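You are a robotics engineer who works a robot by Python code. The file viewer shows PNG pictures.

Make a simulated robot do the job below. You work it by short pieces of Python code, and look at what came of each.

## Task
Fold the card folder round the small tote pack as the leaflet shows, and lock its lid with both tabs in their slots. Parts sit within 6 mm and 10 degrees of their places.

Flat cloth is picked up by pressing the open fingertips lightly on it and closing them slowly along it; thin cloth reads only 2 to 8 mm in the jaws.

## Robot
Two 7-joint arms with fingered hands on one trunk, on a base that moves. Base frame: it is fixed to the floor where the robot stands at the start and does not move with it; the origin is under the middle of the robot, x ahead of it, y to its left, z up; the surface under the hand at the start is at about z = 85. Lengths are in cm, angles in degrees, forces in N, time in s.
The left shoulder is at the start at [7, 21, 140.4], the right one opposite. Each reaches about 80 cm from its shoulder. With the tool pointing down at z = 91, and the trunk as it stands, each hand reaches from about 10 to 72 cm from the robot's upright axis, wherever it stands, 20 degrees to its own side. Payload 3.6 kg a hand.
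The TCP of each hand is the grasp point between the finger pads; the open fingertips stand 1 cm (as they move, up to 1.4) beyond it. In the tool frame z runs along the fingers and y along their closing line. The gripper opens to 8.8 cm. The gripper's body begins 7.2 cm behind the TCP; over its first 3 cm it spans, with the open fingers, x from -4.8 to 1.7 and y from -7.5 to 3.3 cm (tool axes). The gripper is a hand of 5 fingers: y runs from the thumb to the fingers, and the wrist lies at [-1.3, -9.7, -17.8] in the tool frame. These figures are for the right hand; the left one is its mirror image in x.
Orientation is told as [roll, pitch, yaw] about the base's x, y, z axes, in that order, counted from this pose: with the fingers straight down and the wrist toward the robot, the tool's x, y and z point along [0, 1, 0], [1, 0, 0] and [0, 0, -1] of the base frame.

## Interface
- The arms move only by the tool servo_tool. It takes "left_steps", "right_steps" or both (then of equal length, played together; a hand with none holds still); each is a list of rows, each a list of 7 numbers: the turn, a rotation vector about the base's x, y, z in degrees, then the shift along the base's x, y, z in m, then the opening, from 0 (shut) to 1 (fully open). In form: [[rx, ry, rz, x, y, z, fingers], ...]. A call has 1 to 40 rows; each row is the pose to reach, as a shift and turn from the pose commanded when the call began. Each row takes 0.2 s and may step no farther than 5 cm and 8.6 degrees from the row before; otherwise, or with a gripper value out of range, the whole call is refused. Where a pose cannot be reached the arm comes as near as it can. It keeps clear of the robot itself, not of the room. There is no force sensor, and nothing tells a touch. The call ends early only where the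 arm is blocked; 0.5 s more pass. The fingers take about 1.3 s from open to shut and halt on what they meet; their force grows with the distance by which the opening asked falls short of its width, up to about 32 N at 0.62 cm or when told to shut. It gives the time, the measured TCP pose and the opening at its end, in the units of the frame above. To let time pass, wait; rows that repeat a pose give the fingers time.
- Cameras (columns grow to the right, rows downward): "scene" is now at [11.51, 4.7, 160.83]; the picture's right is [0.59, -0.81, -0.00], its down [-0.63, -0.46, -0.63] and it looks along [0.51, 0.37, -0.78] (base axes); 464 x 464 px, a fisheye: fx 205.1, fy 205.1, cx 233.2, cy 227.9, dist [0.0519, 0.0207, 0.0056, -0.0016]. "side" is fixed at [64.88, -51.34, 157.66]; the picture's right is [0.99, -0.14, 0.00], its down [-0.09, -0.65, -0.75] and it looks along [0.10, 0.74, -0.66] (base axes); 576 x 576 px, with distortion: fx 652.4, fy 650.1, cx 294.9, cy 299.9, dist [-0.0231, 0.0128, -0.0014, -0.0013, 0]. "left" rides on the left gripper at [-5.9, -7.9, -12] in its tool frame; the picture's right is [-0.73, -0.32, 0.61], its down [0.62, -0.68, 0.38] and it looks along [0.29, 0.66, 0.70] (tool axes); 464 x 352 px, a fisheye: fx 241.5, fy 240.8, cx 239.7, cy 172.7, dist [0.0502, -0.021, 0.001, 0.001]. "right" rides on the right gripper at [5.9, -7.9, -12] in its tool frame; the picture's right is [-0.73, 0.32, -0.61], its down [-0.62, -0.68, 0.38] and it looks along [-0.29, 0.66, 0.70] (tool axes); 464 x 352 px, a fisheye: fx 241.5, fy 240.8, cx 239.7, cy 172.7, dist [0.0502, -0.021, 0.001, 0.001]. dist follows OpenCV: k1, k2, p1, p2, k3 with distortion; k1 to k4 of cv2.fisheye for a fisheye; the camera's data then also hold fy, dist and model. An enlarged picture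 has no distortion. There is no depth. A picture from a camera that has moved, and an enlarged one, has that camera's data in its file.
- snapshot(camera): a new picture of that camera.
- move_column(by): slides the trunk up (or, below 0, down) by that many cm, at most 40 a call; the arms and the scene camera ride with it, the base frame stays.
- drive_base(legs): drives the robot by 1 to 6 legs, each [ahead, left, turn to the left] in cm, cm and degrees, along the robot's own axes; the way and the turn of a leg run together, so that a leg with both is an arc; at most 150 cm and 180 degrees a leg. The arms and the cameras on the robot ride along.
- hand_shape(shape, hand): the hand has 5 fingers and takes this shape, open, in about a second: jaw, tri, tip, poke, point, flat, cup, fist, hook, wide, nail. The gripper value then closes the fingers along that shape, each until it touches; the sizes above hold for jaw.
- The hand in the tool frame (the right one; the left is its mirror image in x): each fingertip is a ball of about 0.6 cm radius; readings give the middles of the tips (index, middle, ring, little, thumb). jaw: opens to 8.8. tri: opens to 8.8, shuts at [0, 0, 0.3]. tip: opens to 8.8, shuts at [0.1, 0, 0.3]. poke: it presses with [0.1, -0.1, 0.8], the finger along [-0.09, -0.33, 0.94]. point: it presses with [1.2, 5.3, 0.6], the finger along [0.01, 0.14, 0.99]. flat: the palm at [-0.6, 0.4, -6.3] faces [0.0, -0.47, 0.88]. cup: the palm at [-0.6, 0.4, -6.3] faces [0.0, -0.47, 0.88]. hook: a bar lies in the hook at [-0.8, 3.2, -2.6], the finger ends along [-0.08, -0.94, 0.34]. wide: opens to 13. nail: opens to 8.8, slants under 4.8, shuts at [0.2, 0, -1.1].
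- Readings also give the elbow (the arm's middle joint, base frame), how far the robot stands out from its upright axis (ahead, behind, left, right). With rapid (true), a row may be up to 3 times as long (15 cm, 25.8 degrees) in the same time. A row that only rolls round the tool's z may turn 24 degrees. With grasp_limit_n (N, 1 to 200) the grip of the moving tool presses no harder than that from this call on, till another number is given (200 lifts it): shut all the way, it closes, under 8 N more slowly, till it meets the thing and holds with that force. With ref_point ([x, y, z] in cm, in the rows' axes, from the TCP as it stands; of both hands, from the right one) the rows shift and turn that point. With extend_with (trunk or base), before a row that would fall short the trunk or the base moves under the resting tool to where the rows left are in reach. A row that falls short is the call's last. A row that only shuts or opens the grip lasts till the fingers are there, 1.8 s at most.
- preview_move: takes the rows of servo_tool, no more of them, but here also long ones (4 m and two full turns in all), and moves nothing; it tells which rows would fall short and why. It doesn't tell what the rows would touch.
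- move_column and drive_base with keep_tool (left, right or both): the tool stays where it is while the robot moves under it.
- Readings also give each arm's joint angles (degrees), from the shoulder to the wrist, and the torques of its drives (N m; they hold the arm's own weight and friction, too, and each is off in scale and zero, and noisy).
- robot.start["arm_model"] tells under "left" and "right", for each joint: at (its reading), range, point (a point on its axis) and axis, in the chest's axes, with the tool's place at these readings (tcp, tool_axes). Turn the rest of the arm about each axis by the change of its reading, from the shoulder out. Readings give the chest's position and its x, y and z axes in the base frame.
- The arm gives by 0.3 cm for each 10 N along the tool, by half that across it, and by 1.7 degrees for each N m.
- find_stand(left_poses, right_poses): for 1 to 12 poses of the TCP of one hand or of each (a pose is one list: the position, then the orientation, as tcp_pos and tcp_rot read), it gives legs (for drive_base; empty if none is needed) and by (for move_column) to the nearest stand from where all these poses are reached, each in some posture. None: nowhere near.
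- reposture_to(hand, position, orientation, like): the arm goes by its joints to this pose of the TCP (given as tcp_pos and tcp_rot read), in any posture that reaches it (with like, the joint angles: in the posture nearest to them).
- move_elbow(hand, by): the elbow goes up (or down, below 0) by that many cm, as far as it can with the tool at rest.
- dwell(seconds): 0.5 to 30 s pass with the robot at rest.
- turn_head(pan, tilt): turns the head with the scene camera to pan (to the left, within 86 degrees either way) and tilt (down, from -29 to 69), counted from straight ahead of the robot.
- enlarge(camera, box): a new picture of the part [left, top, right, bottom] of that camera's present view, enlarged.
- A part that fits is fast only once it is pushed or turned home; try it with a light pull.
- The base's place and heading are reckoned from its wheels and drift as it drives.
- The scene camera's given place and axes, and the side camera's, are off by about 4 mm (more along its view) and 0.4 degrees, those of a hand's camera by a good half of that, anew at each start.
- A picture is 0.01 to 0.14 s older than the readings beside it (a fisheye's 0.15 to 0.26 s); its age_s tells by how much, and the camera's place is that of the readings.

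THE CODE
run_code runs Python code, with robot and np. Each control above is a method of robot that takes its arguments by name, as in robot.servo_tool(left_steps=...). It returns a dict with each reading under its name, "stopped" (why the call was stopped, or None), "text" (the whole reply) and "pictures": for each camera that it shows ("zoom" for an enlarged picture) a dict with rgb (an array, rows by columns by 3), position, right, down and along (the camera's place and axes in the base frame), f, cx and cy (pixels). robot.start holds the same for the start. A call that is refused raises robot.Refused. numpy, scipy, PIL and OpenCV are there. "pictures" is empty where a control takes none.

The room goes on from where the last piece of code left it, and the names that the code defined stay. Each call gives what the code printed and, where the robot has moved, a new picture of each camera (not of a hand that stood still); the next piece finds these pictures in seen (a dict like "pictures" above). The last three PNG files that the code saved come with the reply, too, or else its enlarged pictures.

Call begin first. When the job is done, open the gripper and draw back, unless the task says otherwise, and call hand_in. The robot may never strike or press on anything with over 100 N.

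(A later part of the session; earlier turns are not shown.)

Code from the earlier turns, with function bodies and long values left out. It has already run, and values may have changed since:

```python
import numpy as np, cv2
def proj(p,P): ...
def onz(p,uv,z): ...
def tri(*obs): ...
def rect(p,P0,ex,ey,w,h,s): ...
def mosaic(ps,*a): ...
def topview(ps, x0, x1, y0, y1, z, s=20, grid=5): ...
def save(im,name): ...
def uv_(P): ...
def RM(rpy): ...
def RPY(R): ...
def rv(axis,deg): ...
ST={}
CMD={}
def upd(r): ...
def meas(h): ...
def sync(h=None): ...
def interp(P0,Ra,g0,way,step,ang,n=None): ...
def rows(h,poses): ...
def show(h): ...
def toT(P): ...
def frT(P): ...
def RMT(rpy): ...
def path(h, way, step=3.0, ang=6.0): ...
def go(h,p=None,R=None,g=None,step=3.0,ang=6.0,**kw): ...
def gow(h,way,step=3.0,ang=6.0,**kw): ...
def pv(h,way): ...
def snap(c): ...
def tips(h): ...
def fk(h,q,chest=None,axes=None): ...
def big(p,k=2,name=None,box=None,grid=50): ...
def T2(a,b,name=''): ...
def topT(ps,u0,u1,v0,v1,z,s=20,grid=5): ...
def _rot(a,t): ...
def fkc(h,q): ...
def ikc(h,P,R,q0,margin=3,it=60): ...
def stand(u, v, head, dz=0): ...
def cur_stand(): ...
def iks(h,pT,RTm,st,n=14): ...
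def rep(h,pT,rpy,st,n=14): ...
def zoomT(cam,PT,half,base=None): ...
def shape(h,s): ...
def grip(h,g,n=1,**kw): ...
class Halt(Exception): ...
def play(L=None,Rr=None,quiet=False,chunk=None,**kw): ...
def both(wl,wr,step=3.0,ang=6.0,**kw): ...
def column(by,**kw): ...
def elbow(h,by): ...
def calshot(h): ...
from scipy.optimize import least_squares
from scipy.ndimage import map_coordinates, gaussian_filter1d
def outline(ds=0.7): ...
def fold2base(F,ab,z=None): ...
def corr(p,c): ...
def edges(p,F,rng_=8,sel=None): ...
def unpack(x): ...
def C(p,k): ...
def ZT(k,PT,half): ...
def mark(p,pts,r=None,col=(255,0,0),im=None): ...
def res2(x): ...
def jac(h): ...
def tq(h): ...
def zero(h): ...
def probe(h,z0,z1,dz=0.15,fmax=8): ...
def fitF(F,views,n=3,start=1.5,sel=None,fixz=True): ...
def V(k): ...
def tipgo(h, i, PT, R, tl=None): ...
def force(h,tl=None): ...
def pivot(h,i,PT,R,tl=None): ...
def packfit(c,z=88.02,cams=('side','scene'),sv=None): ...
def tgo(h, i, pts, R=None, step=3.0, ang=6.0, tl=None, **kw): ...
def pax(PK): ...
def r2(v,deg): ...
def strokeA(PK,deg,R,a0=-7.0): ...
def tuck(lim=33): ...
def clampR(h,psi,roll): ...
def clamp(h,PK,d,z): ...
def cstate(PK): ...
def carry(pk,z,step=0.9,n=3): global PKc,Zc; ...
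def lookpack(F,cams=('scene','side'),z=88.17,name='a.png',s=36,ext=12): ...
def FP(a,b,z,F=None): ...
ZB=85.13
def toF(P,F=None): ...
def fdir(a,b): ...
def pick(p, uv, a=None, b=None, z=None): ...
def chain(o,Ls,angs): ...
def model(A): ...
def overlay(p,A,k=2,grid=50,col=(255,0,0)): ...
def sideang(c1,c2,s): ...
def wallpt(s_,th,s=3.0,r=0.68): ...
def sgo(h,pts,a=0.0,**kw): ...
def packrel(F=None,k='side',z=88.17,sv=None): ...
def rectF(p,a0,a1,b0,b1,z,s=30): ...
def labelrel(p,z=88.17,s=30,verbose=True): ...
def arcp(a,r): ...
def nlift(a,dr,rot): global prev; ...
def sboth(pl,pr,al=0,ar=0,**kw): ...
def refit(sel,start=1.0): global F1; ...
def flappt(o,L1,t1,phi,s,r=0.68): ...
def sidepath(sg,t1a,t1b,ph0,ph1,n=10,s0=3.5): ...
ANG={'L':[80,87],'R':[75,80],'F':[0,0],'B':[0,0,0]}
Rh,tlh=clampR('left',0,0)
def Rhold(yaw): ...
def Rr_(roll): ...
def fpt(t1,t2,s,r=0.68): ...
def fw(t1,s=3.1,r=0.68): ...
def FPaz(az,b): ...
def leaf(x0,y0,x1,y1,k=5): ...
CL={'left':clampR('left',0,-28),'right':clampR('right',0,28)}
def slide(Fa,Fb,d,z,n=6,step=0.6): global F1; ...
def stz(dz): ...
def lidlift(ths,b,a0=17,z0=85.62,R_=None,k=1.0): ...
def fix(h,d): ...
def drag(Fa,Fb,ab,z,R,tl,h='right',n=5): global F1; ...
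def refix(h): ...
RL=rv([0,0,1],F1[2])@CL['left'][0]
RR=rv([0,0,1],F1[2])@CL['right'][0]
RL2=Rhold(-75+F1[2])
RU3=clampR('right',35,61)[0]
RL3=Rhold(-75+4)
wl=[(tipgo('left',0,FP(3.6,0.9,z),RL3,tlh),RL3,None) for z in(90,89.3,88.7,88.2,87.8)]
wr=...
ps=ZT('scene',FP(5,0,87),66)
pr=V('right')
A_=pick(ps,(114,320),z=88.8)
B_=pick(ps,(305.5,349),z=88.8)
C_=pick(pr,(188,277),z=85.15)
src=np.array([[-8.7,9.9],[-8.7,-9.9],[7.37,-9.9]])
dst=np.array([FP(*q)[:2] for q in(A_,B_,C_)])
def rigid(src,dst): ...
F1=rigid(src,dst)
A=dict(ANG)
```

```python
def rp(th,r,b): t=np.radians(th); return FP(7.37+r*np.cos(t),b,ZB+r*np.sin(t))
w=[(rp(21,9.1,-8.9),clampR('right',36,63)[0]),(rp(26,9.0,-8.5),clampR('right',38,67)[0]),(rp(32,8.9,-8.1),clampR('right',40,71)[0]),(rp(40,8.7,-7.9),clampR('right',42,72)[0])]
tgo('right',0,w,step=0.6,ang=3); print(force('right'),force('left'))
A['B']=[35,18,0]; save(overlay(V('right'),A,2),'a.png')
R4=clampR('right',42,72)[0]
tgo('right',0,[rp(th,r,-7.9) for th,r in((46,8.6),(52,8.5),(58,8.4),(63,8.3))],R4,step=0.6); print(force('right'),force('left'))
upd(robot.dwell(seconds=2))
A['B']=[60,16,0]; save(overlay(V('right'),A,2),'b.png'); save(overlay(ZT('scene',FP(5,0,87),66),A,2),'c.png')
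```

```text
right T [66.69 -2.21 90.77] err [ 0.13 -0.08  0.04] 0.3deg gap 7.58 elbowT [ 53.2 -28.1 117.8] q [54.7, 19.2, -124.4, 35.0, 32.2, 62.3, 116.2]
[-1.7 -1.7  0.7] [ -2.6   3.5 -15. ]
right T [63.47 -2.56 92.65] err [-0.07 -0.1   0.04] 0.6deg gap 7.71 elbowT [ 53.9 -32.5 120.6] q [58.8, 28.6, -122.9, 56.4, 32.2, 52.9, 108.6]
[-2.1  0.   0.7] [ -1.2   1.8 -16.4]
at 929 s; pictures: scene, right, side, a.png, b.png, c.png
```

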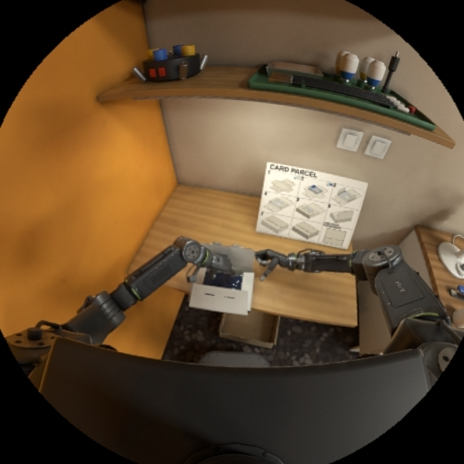

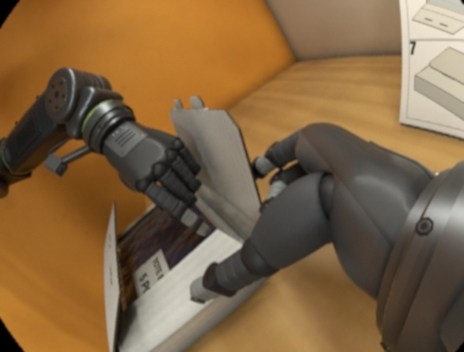

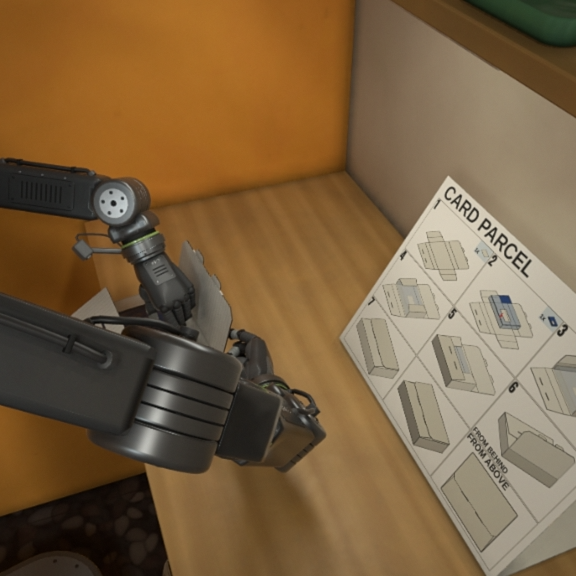

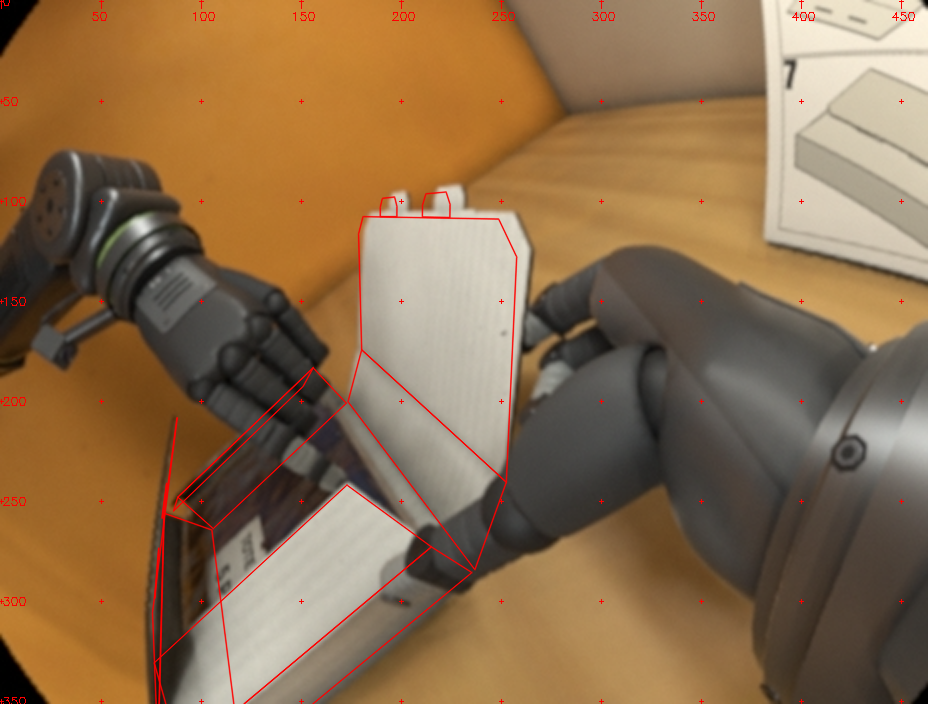

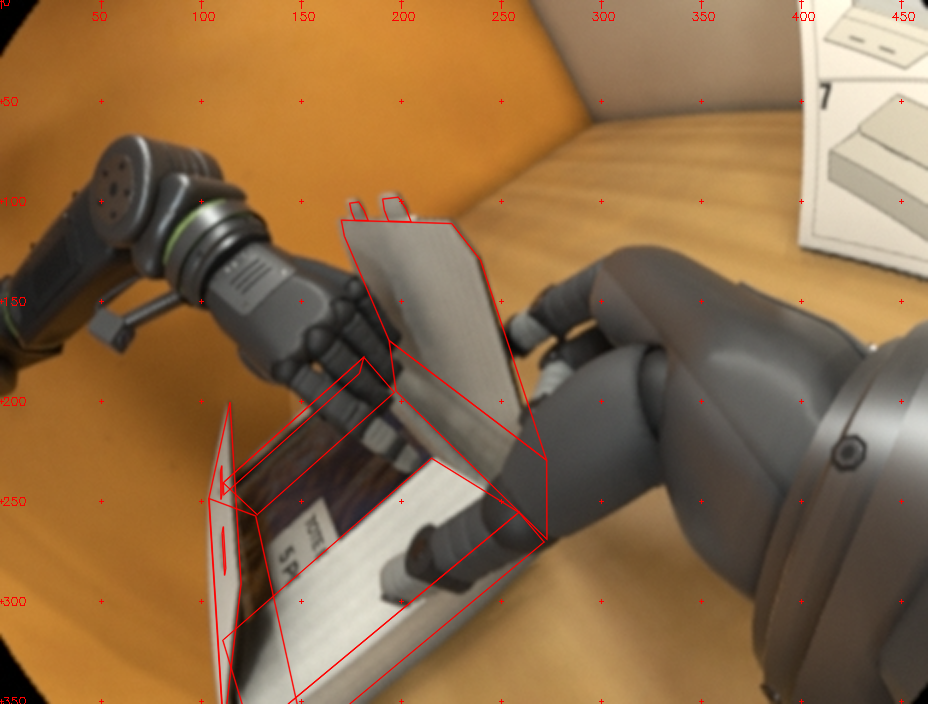

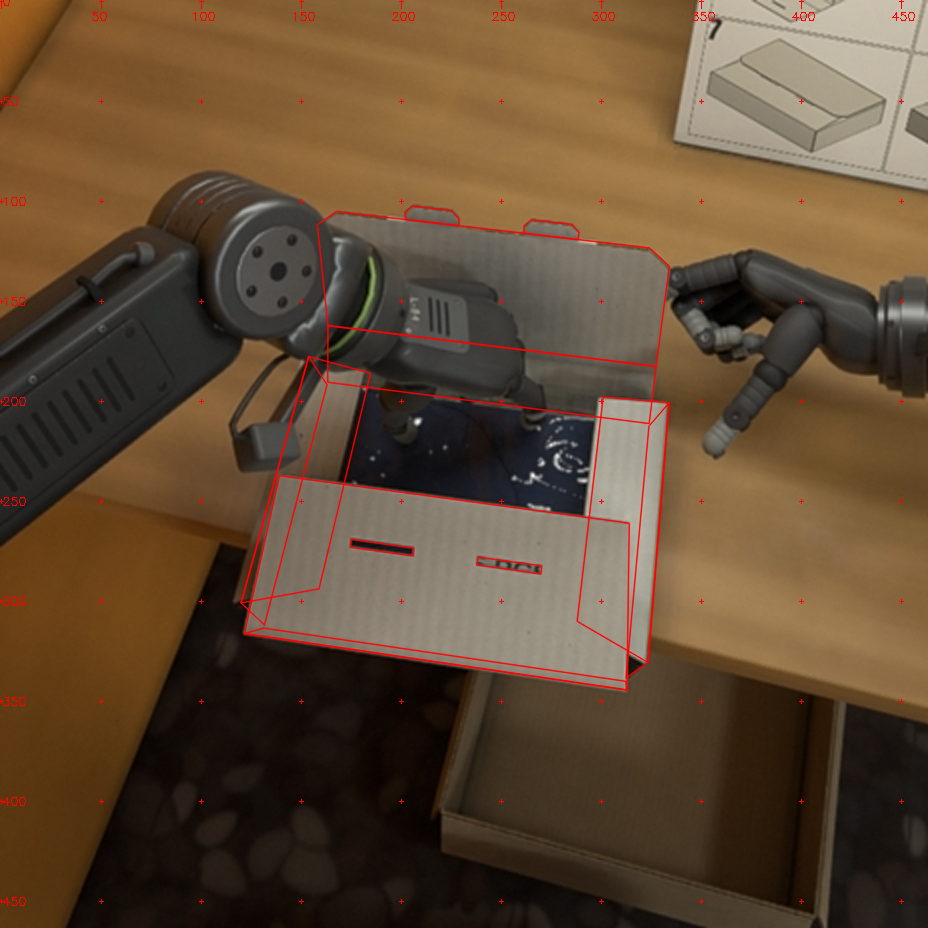

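```python
tgo('right',0,[rp(th,r,-7.9) for th,r in((55,8.45),(45,8.6),(35,8.8),(27,9.2))],R4,step=0.9)
tgo('right',0,[rp(26,9.3,-13)],R4)
tgo('left',0,[FP(4.3,0.1,89.5),FP(4.3,0.1,97)],CMD['left'][1],tl=tlh,step=2); refix('left'); refix('right')
grip('left',1.0)
RL=rv([0,0,1],F1[2])@CL['left'][0]; RR=rv([0,0,1],F1[2])@CL['right'][0]
tgo('left',0,[FP(0,6,99.5)],RL,tl=CL['left'][1]); tgo('left',0,[FP(0,14,96)],RL,tl=CL['left'][1])
tgo('right',0,[FP(3,-17,95)],RR,tl=CL['right'][1])
column(4); refix('left'); refix('right')
A['B']=[33,1,0]
save(overlay(ZT('side',FP(5,0,88),140),A,2),'b.png'); save(overlay(ZT('scene',FP(5,0,87),66),A,2),'c.png')
```

```text
MSG ['right hand out of reach, approached as far as the arm can: row 7 (row 7: the arm is stretched; short by 0.4 cm and 0.0 degrees)']
right T [67.41 -2.   90.08] err [-0.81 -0.08  0.74] 0.5deg gap 7.77 elbowT [ 50.1 -22.9 114.5] q [47.8, 8.7, -122.0, 9.5, 29.0, 74.2, 122.7]
Traceback (most recent call last):
  File "code127", line 1, in <module>
    tgo('right',0,[rp(th,r,-7.9) for th,r in((55,8.45),(45,8.6),(35,8.8),(27,9.2))],R4,step=0.9)
    ~~~^^^^^^^^^^^^^^^^^^^^^^^^^^^^^^^^^^^^^^^^^^^^^^^^^^^^^^^^^^^^^^^^^^^^^^^^^^^^^^^^^^^^^^^^^
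  File "code36", line 8, in tgo
    return gow(h,way,step,ang,**kw)
Halt: None
at 933 s; pictures: scene, right, left, side
```

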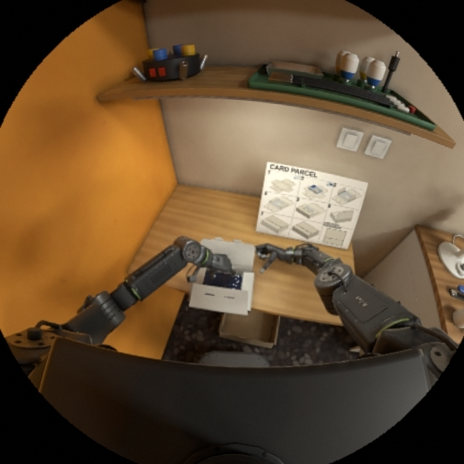

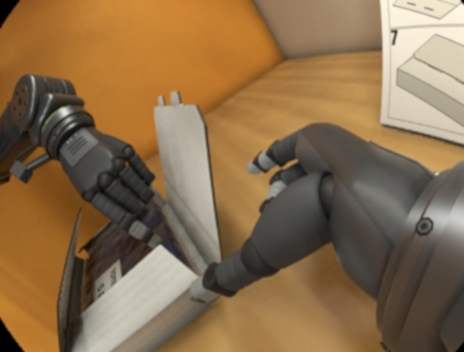

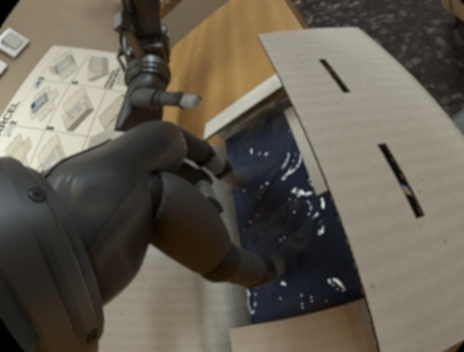

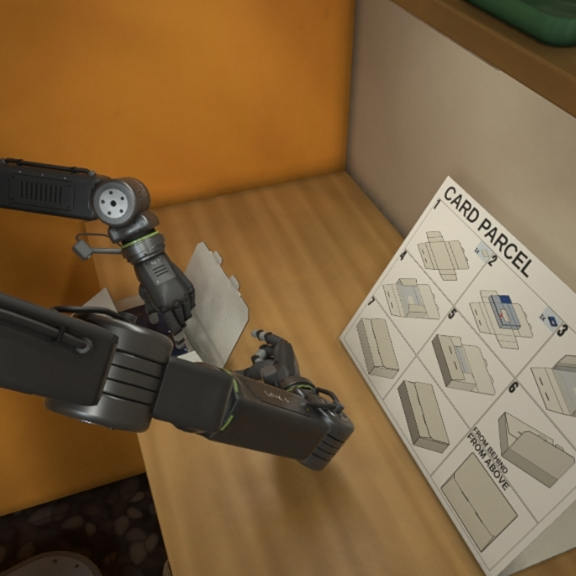

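```python
tgo('right',0,[rp(33,9.0,-13.5)],R4); tgo('right',0,[FP(11,-17,96)],clampR('right',30,50)[0])
tgo('left',0,[FP(4.3,0.1,89.5),FP(4.0,0.1,97)],CMD['left'][1],tl=tlh,step=2); refix('left'); refix('right')
grip('left',1.0)
RL=rv([0,0,1],F1[2])@CL['left'][0]; RR=rv([0,0,1],F1[2])@CL['right'][0]
tgo('left',0,[FP(-1,6,99.5)],RL,tl=CL['left'][1]); tgo('left',0,[FP(0,14,96)],RL,tl=CL['left'][1])
tgo('right',0,[FP(3,-17,95)],RR,tl=CL['right'][1])
column(4); refix('left'); refix('right')
A['B']=[40,8,0]
save(overlay(ZT('side',FP(5,0,88),140),A,2),'b.png'); save(overlay(ZT('scene',FP(5,0,87),66),A,2),'c.png')
```

```text
right T [67.23 -8.03 90.1 ] err [-0.09 -0.01  0.01] 0.4deg gap 7.77 elbowT [ 51.4 -27.8 116. ] q [50.4, 17.9, -127.2, 19.1, 32.9, 75.8, 118.9]
right T [ 63.01 -11.1   96.05] err [-0.15 -0.01 -0.07] 0.4deg gap 7.77 elbowT [ 50.4 -45.4 128. ] q [68.0, 55.7, -119.4, 94.9, 31.0, 16.8, 92.4]
left T [58.67  7.6  97.33] err [-0.02 -0.15  0.06] 0.2deg gap 6.18 elbowT [ 31.5  32.3 113.1] q [27.4, 30.5, -46.5, 102.3, 62.9, -68.7, -38.5]
left T [53.17 13.21 99.75] err [-0.09 -0.08  0.04] 0.2deg gap 8.1 elbowT [ 13.9  25.1 107.5] q [-13.8, 19.9, -9.1, 128.0, 31.2, -65.3, 23.5]
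left T [53.4  21.27 96.45] err [-0.06 -0.07  0.24] 0.4deg gap 8.1 elbowT [ 13.4  29.3 109.4] q [-14.7, 27.9, -1.1, 116.9, 47.6, -56.9, 12.2]
right T [59.36 -9.44 94.8 ] err [-0.16 -0.05 -0.33] 0.6deg gap 7.77 elbowT [ 41.3 -46.6 118. ] q [20.8, 54.1, -66.4, 120.7, 2.7, -46.5, 97.1]
chest [18.55, -1.99, 140.24] None
left T [ 53.3   21.21 100.2 ] err [-0.16 -0.13 -0.01] 0.3deg gap 8.1 elbowT [ 13.   29.1 113.4] q [-14.6, 27.6, -1.1, 116.7, 47.3, -57.0, 12.1]
right T [59.42 -9.42 98.94] err [-0.09 -0.02 -0.19] 0.7deg gap 7.77 elbowT [ 41.6 -46.1 122. ] q [21.4, 54.4, -67.0, 120.7, 2.7, -46.4, 97.6]
at 960 s; pictures: scene, right, left, side, b.png, c.png
```

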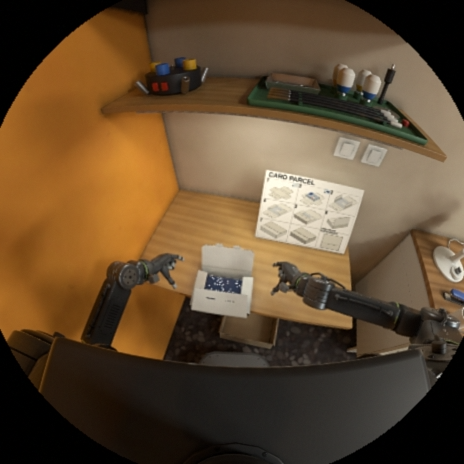

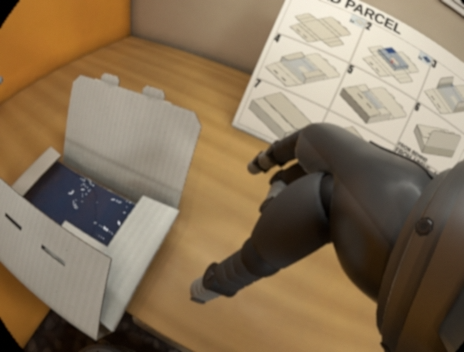

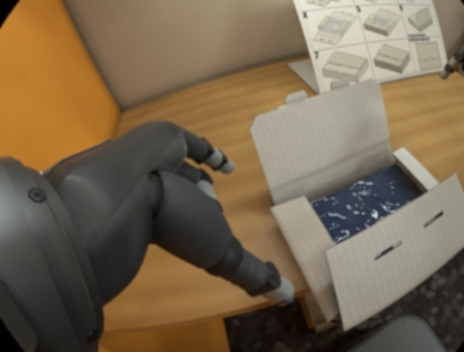

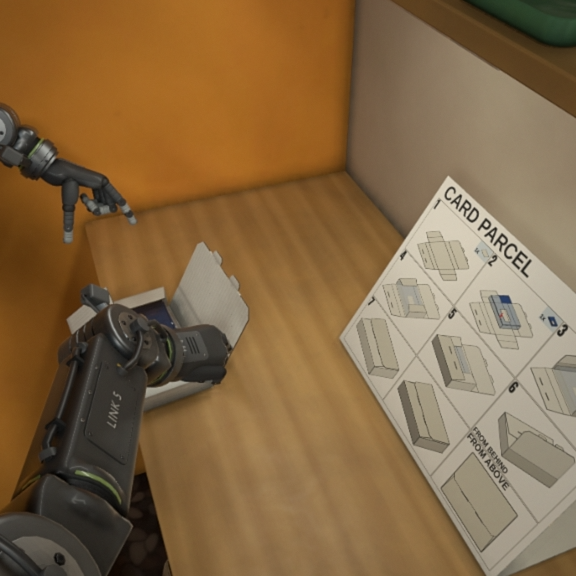

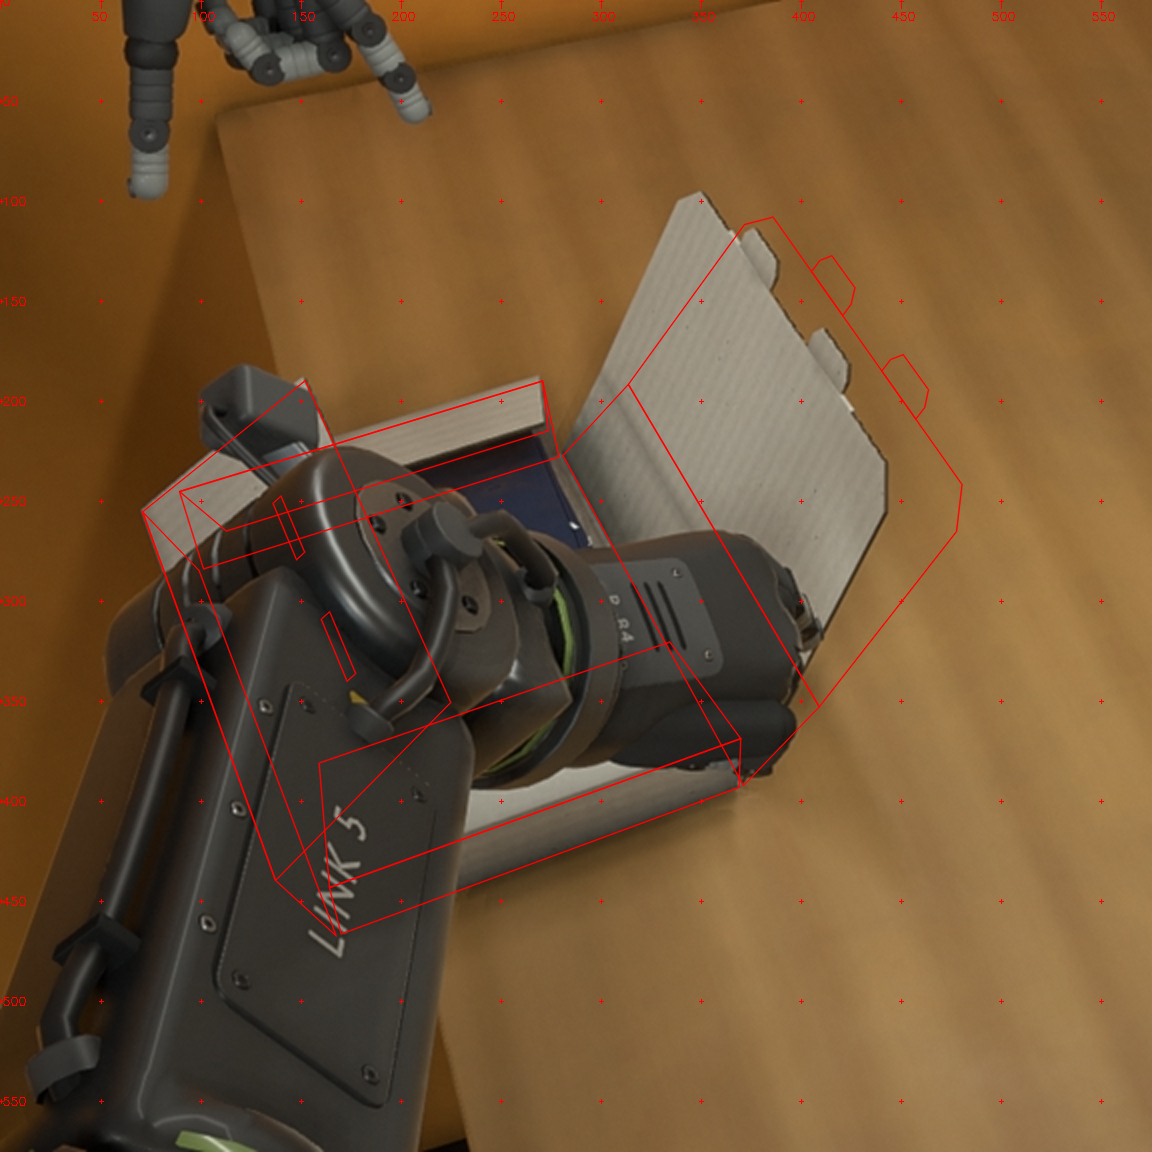

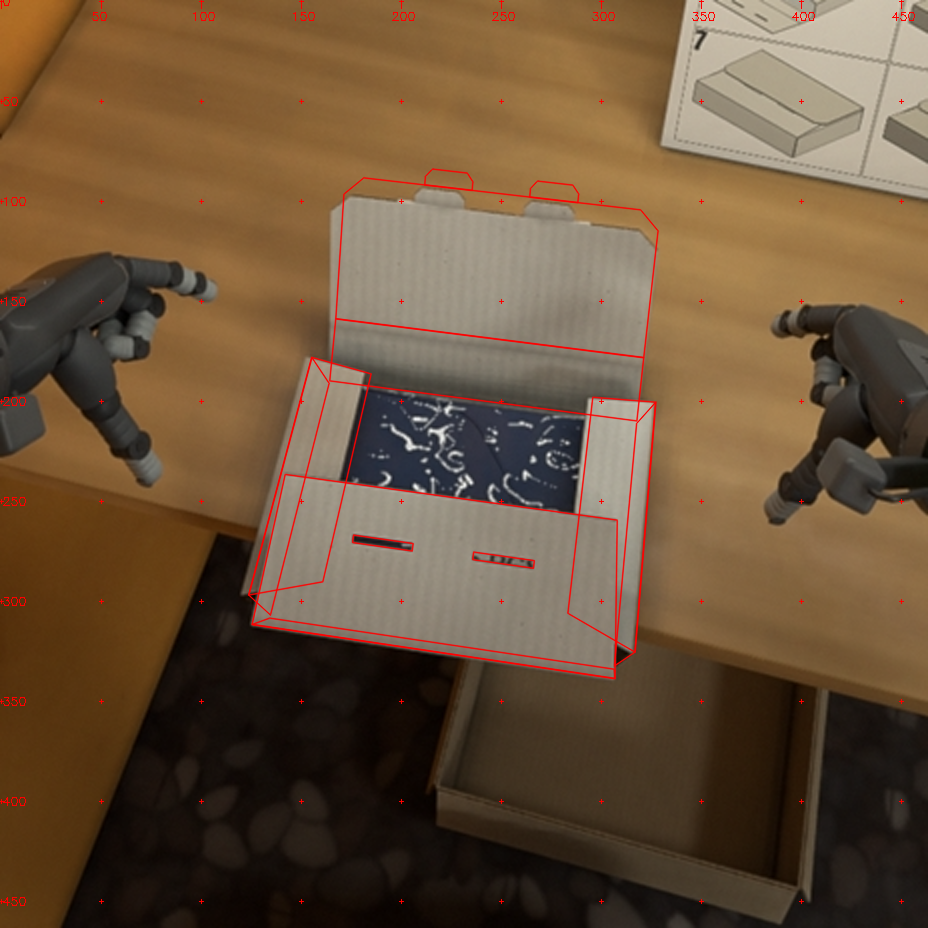

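```python
ANG['L']=[73,88]; ANG['B']=[53,7,0]
elbow('right',-9)
grip('right',0.8); grip('right',1.0); grip('left',0.8); grip('left',1.0); print(ST['right_fingertips'][0],ST['right_fingertips'][4],ST['left_fingertips'][0],ST['left_fingertips'][4])
sboth([(14,92),(13.3,87.2)],[(-14,92),(-13.3,87.2)]); sboth([(11.9,87.0)],[(-11.9,87.0)]); zero('left'); zero('right')
for d in(11.0,10.6,10.25):
    sboth([(d,87.0)],[(-d,87.0)],quiet=True,step=0.4); print(d,force('left'),force('right'),[toF(t).round(2) for t in tips('left')[[0,4]]],[toF(t).round(2) for t in tips('right')[[0,4]]])
F2=F1.copy(); F2[:3]=[59.8,6.8,0.5]
slide(F1.copy(),F2,10.25,87.0,n=10)
upd(robot.dwell(seconds=5))
save(overlay(ZT('scene',FP(3,0,87),62),ANG,2),'a.png')
sboth([(11.0,87.0),(13,87.3)],[(-11.0,87.0),(-13,87.3)],step=0.7)
sboth([(14,96)],[(-20,92)],ar=-4)
save(overlay(ZT('side',FP(3,0,88),140),ANG,2),'b.png'); save(overlay(ZT('scene',FP(3,0,87),62),ANG,2),'c.png')
```

```text
right T [59.4  -9.45 98.95] err [-0.12 -0.06 -0.18] 0.7deg gap 7.77 elbowT [ 29.4 -39.8 113.2] q [-10.3, 30.6, -23.7, 120.6, 15.0, -51.9, 52.0]
[-0.05, 4.66, 0.16] [0.0, -5.02, 0.09] [-0.01, 4.82, 0.25] [0.04, -5.04, 0.15]
left T [53.48 20.3  87.43] err [-0.05 -0.35  0.02] 0.3deg gap 8.59 elbowT [ 15.   26.5 111.7] q [-11.5, 22.9, -9.4, 91.5, 53.3, -38.4, -5.6]
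right T [56.28 -6.2  87.17] err [ 0.12 -0.18 -0.16] 0.6deg gap 8.57 elbowT [ 26.6 -34.5 111.2] q [-12.8, 19.6, -28.6, 98.5, 3.8, -32.7, 50.4]
left T [53.54 19.05 87.25] err [-0.13 -0.21  0.04] 0.3deg gap 8.59 elbowT [ 15.   26.  111.4] q [-11.7, 21.3, -10.1, 92.0, 50.5, -38.3, -4.2]
right T [56.12 -4.62 87.  ] err [ 0.1   0.   -0.13] 0.4deg gap 8.57 elbowT [ 26.2 -33.5 110.8] q [-12.5, 17.0, -28.9, 97.4, 1.8, -33.1, 50.3]
11.0 [ 0.3 -0.5 -0.4] [ 0.1  1.5 -1. ] [array([ 4.91, 10.85, 87.16]), array([-4.95, 10.86, 87.05])] [array([  4.58, -11.07,  86.81]), array([ -5.05, -11.13,  86.87])]
10.6 [ 2.6 -1.8 -2.4] [ 0.7  2.6 -1.1] [array([ 4.96, 10.59, 87.2 ]), array([-4.9 , 10.65, 87.11])] [array([  4.61, -10.8 ,  86.85]), array([ -5.1 , -10.75,  86.77])]
10.25 [ 0.2 -2.3  0.2] [ 0.9  4.4 -0.8] [array([ 5.1 , 10.2 , 87.31]), array([-4.88, 10.35, 87.21])] [array([  4.76, -10.33,  86.77]), array([ -5.1 , -10.41,  86.86])]
left T [59.98 17.17 87.25] err [ 0.11 -0.01  0.04] 0.4deg gap 8.21 elbowT [ 21.8  25.4 111.1] q [1.9, 18.5, -15.6, 80.4, 52.9, -41.4, -8.6]
right T [59.94 -3.54 86.88] err [-0.05 -0.03 -0.25] 0.9deg gap 7.12 elbowT [ 27.8 -30.8 110. ] q [-7.8, 12.2, -27.2, 92.4, -1.8, -35.2, 53.3]
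left T [59.81 19.95 87.56] err [-0.03  0.02  0.05] 0.4deg gap 8.26 elbowT [ 22.1  26.8 111.6] q [2.6, 21.2, -14.4, 79.0, 57.8, -42.1, -11.9]
right T [59.98 -6.28 87.22] err [-0.03 -0.02 -0.21] 0.7deg gap 8.18 elbowT [ 28.3 -33.4 110.8] q [-8.9, 17.0, -27.0, 94.8, 1.4, -34.4, 54.2]
left T [59.75 20.96 96.14] err [-0.09  0.03 -0.07] 0.3deg gap 8.26 elbowT [ 20.4  28.8 112.4] q [0.3, 25.9, -10.1, 97.3, 52.3, -53.8, 2.3]
right T [ 55.71 -13.31  92.03] err [-0.37 -0.01 -0.1 ] 0.7deg gap 8.18 elbowT [ 23.9 -41.1 114. ] q [-22.3, 29.7, -20.6, 114.1, 6.7, -37.2, 55.8]
at 990 s; pictures: scene, right, left, side, a.png, b.png, c.png
```

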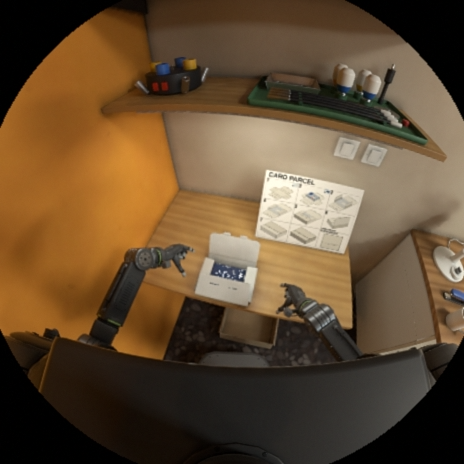

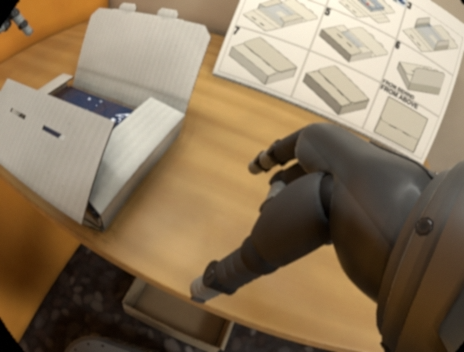

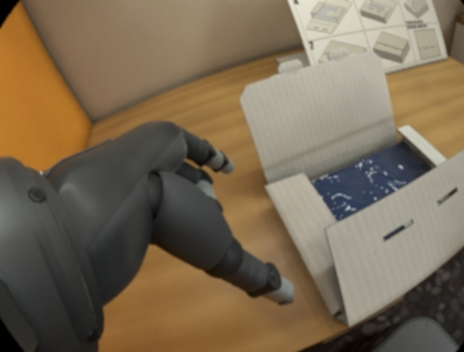

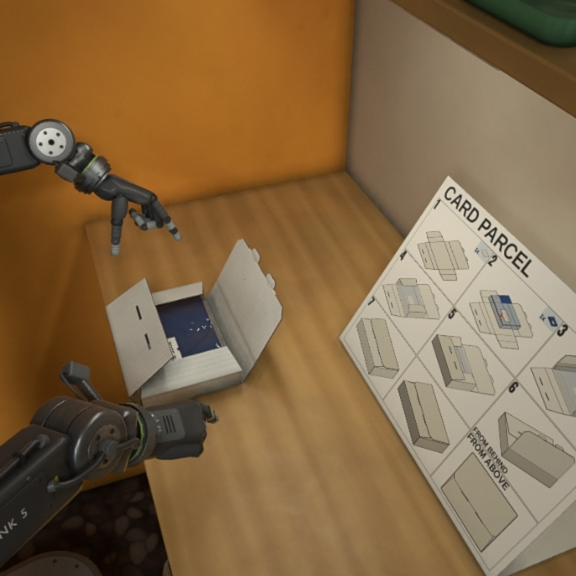

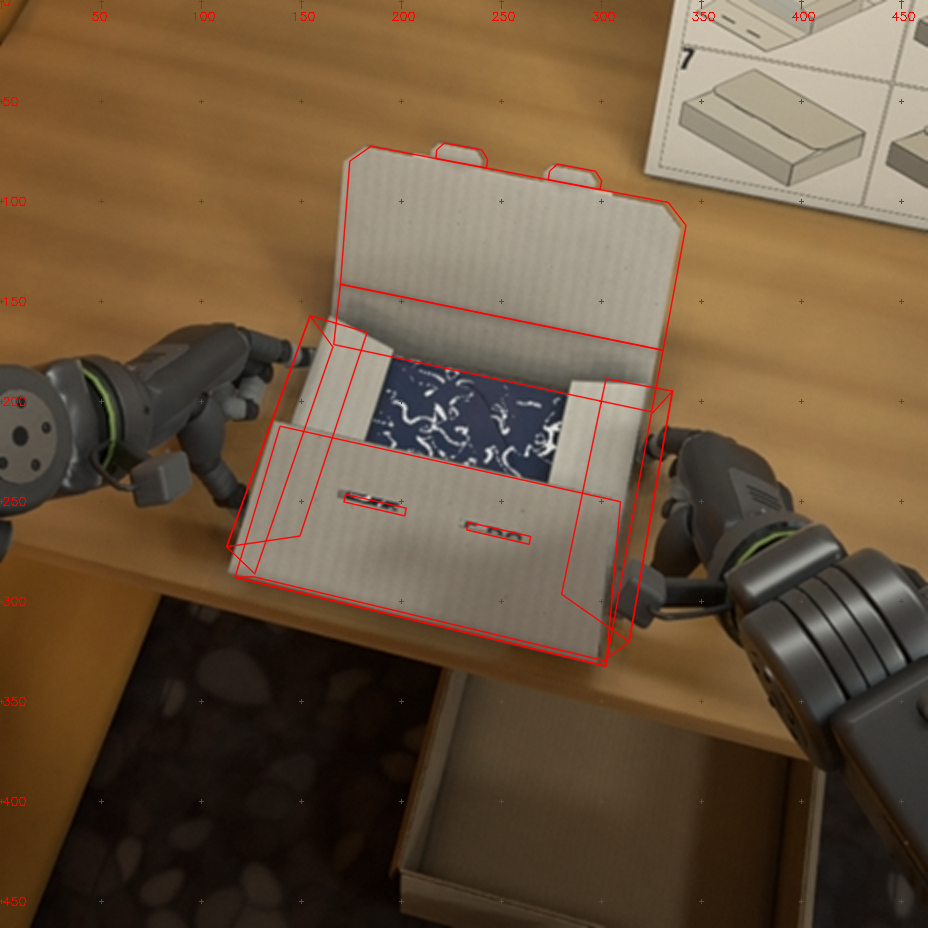

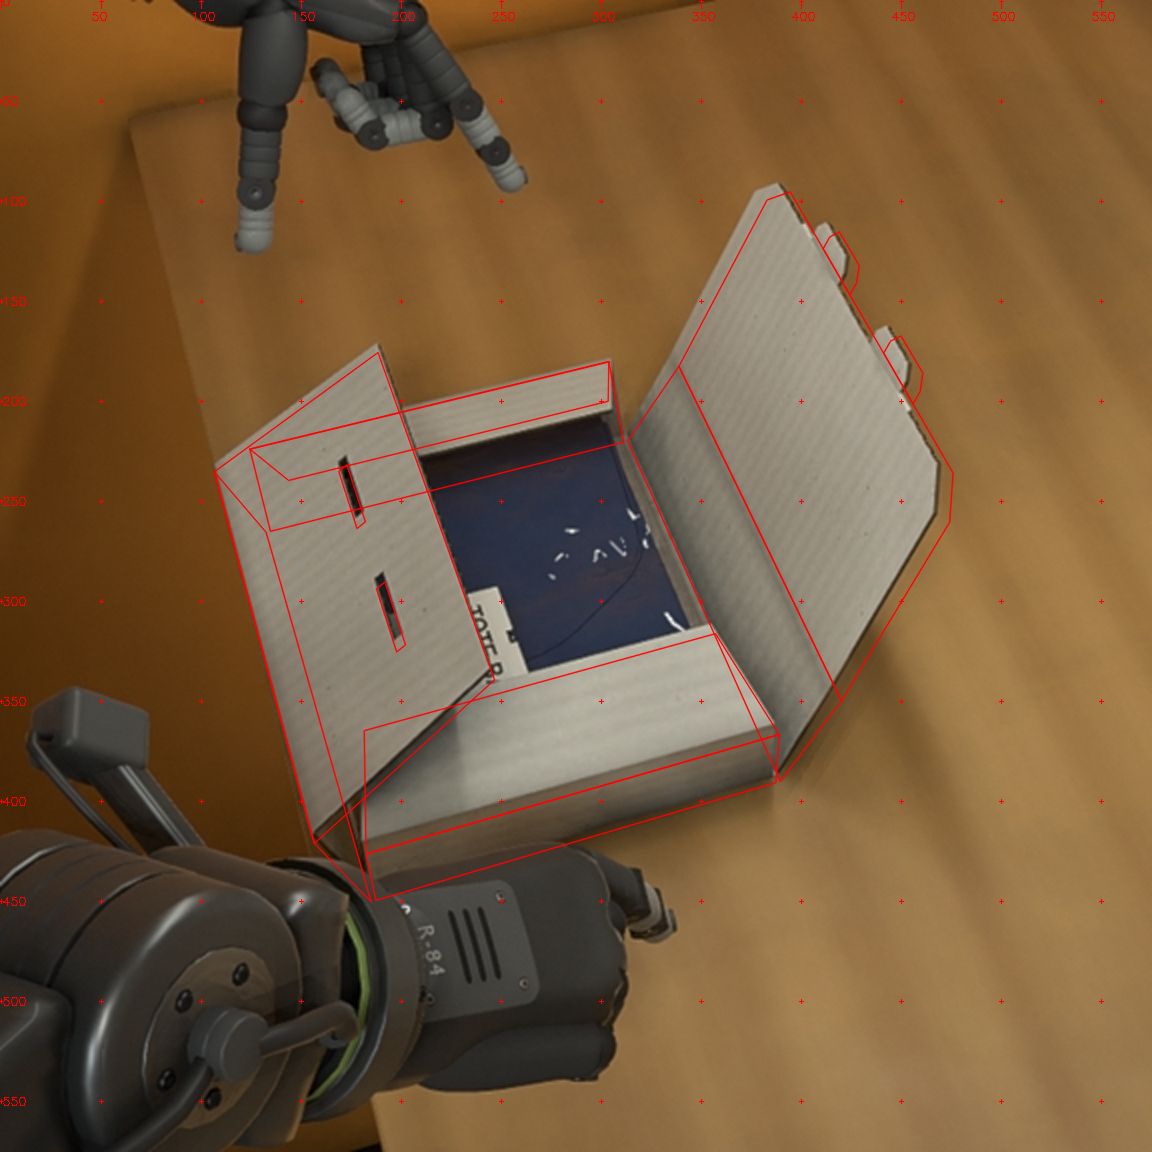

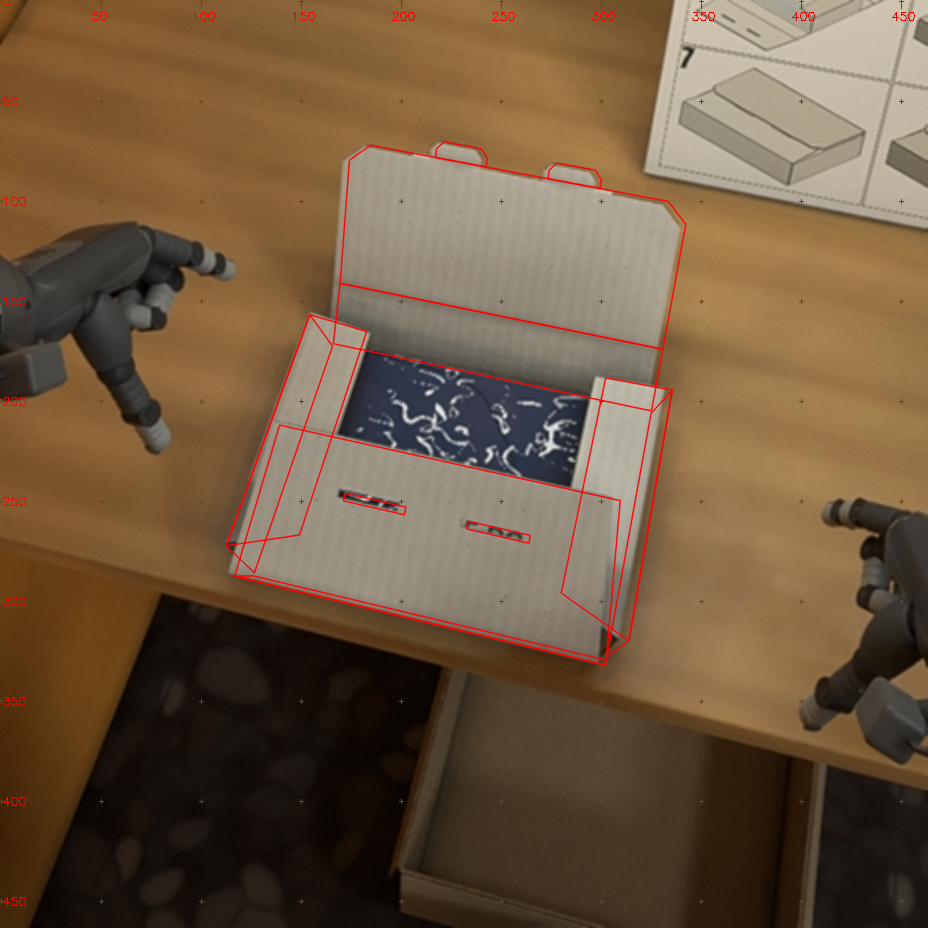

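```python
src7='''
NAMES=['u','v','yaw','L1','L2','R1','R2','F1','F2','B1','B2','TL','TR']
def getX(): B=ANG['B']; return np.array([*F1[:3],*ANG['L'],*ANG['R'],*ANG['F'],B[0],B[1],B[2],B[3] if len(B)>3 else B[2]],float)
def setX(X):
    global F1
    F1=np.r_[X[:3],85.2,1]; X=[round(float(x),1) for x in X]; ANG.update(L=X[3:5],R=X[5:7],F=X[7:9],B=X[9:13])
def model(A):
    polys=[]
    for s,k in((1,'L'),(-1,'R')):
        c=chain(9.9,[3.62,4.18],A[k]); w=[7.2,7.2,6.2]
        for i in range(2): polys.append([(-w[i],s*c[i][0],c[i][1]),(-w[i+1],s*c[i+1][0],c[i+1][1]),(w[i+1],s*c[i+1][0],c[i+1][1]),(w[i],s*c[i][0],c[i][1])])
    c=chain(7.37,[3.9,5.05,0.4,2.7],[*A['F'],0,0])
    q=lambda i,b:(-c[i][0],b,c[i][1])
    polys+=[[q(0,9.9),q(1,9.9),q(1,-9.9),q(0,-9.9)],[q(1,9.9),q(4,9.13),q(4,-9.13),q(1,-9.9)]]
    for s in(1,-1): polys.append([q(2,s*1.66),q(3,s*1.66),q(3,s*4.96),q(2,s*4.96)])
    B=A['B']
    c=chain(7.37,[4.05,8.3,1.2],[*B[:2],0])
    q=lambda i,b:(c[i][0],b,c[i][1])
    polys+=[[q(0,9.9),q(1,9.9),q(1,-9.9),q(0,-9.9)],[q(1,9.9),q(2,9.9),q(3,8.7),q(3,-8.7),q(2,-9.9),q(1,-9.9)]]
    for s,t in((1,B[2]),(-1,B[3] if len(B)>3 else B[2])):
        c=chain(7.37,[4.05,8.3,1.2,0.55,0.52],[*B[:2],0,t,0])
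        polys.append([q(3,s*1.81),q(4,s*1.81),q(5,s*2.2),q(5,s*4.4),q(4,s*4.81),q(3,s*4.81)])
    return polys
def polysX(X):
    A=dict(L=X[3:5],R=X[5:7],F=X[7:9],B=X[9:13]); c,s=np.cos(np.radians(X[2])),np.sin(np.radians(X[2])); M=np.array([[c,-s,0],[s,c,0],[0,0,1]])
    P=model(A)+[[(6.9,9.4,87.9),(6.9,-9.4,87.9),(-6.9,-9.4,87.9),(-6.9,9.4,87.9)]]
    return [frT(np.array(p)@M.T+[X[0],X[1],0]) for p in P]
def firsthit(o,D,PS):
    best=np.full(len(D),1e9); lab=np.full(len(D),-1)
    for k,P in enumerate(PS):
        if k in(6,7): continue
        n=np.cross(P[1]-P[0],P[2]-P[1]); n/=np.linalg.norm(n); t=((P[0]-o)@n)/(D@n+1e-12); H=o+t[:,None]*D
        ins=np.ones(len(D),bool)
        for i in range(len(P)): ins&=(np.cross(P[(i+1)%len(P)]-P[i],H-P[i])@n)>=-1e-6
        m=ins&(t>0)&(t<best); best[m]=t[m]; lab[m]=k
    return lab
def samples(X,p):
    PS=polysX(X); o=np.array(p['position']); S=[]
    for k,P in enumerate(PS[:-1]):
        if k in(6,7): continue
        cen=P.mean(0)
        for i in range(len(P)):
            a,b=P[i],P[(i+1)%len(P)]; L=np.linalg.norm(b-a); n=max(2,int(L/(0.6 if k<10 else 0.3)))
            for s in (np.arange(n)+.5)/n:
                q=a+(b-a)*s; d=q-o; w=np.cross(d,b-a); w/=np.linalg.norm(w)
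                if w@(cen-q)>0: w=-w
                S.append((k,i,s,q,w,(b-a)/L))
    Q=np.array([s[3] for s in S]); W=np.array([s[4] for s in S])
    li=firsthit(o,Q-0.12*W-o,PS); lo=firsthit(o,Q+0.15*W-o,PS); lo2=firsthit(o,Q+0.5*W-o,PS)
    return [s for s,a,b,c in zip(S,li,lo,lo2) if a==s[0] and b in(-1,12) and c in(-1,12)]
def fitX(pics,free=None,rng=(0.7,0.35,0.2),prior=None,verbose=True):
    X=getX(); X0=X.copy(); idx=[NAMES.index(n) for n in (free or NAMES)]
    sig=np.array([1,1,3]+[12]*8+[40,40.])
    for r_ in rng:
        obs=[]
        for p in pics:
            S=samples(X,p); im=p['rgb'].astype(float).min(2); H,W=im.shape; ob=[]
            if not S: obs.append([]); continue
            Q=np.array([s[3] for s in S]); a=proj(p,Q); t=proj(p,Q+0.05*np.array([s[5] for s in S]))-a; ou=proj(p,Q+0.05*np.array([s[4] for s in S]))-a
            n=np.c_[-t[:,1],t[:,0]]; n/=np.linalg.norm(n,axis=1)[:,None]+1e-9; n*=np.sign((n*ou).sum(1))[:,None]; sc=np.abs((n*ou).sum(1))/0.05
            for j,s in enumerate(S):
                R=max(2.,r_*sc[j]); m=max(2.5,0.2*sc[j])
                if not(R+m<a[j,0]<W-R-m-1 and R+m<a[j,1]<H-R-m-1): continue
                x=np.arange(-R-m,R+m+.01,.25); k_=int(m*4)
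                pr=map_coordinates(im,[a[j,1]+x*n[j,1],a[j,0]+x*n[j,0]],order=1); g=-gaussian_filter1d(pr,3,order=1); i=k_+np.argmax(g[k_:-k_])
                hi,lo=pr[max(i-k_,0)],pr[min(i+k_,len(pr)-1)]
                if hi<75 or hi-lo<28 or lo>0.72*hi: continue
                ob.append((s[0],s[1],s[2],a[j]+x[i]*n[j],n[j],sc[j]))
            obs.append(ob)
        def res(x):
            Y=X.copy(); Y[idx]=x; PS=polysX(Y); r=[]
            for p,ob in zip(pics,obs):
                if not ob: continue
                Q=np.array([PS[k][i]+(PS[k][(i+1)%len(PS[k])]-PS[k][i])*s for k,i,s,*_ in ob])
                r.append(((proj(p,Q)-np.array([o[3] for o in ob]))*np.array([o[4] for o in ob])).sum(1)/np.array([o[5] for o in ob])+0.04)
            return np.r_[np.concatenate(r),0.1*((Y-X0)/sig)[idx]]
        r=least_squares(res,X[idx],loss='cauchy',f_scale=0.08); X[idx]=r.x
    if verbose: print(dict(zip(NAMES,X.round(2).tolist())),'n',[len(o) for o in obs],'med',np.median(np.abs(r.fun)).round(3))
    return X
'''
open('lib7.py','w').write(src7); exec(src7)
ANG['B']=[55,6,0,0]; ANG['R']=[80,80]; ANG['L']=[78,88]
pics=[ZT('side',FP(3,0,90),140),ZT('scene',FP(3,0,89),62),V('left'),V('right')]
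X=fitX(pics[:2]); X=fitX(pics); setX(X)
save(overlay(pics[0],ANG,2),'a.png'); save(overlay(pics[1],ANG,2),'b.png'); save(np.vstack([overlay(pics[2],ANG,2),overlay(pics[3],ANG,2)]),'c.png')
```

```text
{'u': 59.79, 'v': 7.16, 'yaw': 0.12, 'L1': 78.57, 'L2': 87.87, 'R1': 77.75, 'R2': 78.72, 'F1': 71.17, 'F2': 74.91, 'B1': 59.97, 'B2': 0.32, 'TL': -2.11, 'TR': -1.49} n [197, 204] med 0.017
{'u': 59.8, 'v': 7.12, 'yaw': 0.15, 'L1': 78.73, 'L2': 87.2, 'R1': 78.45, 'R2': 79.42, 'F1': 71.05, 'F2': 74.68, 'B1': 59.9, 'B2': 0.56, 'TL': -2.88, 'TR': -1.51} n [198, 205, 163, 161] med 0.032
at 994 s; pictures: a.png, b.png, c.png
```

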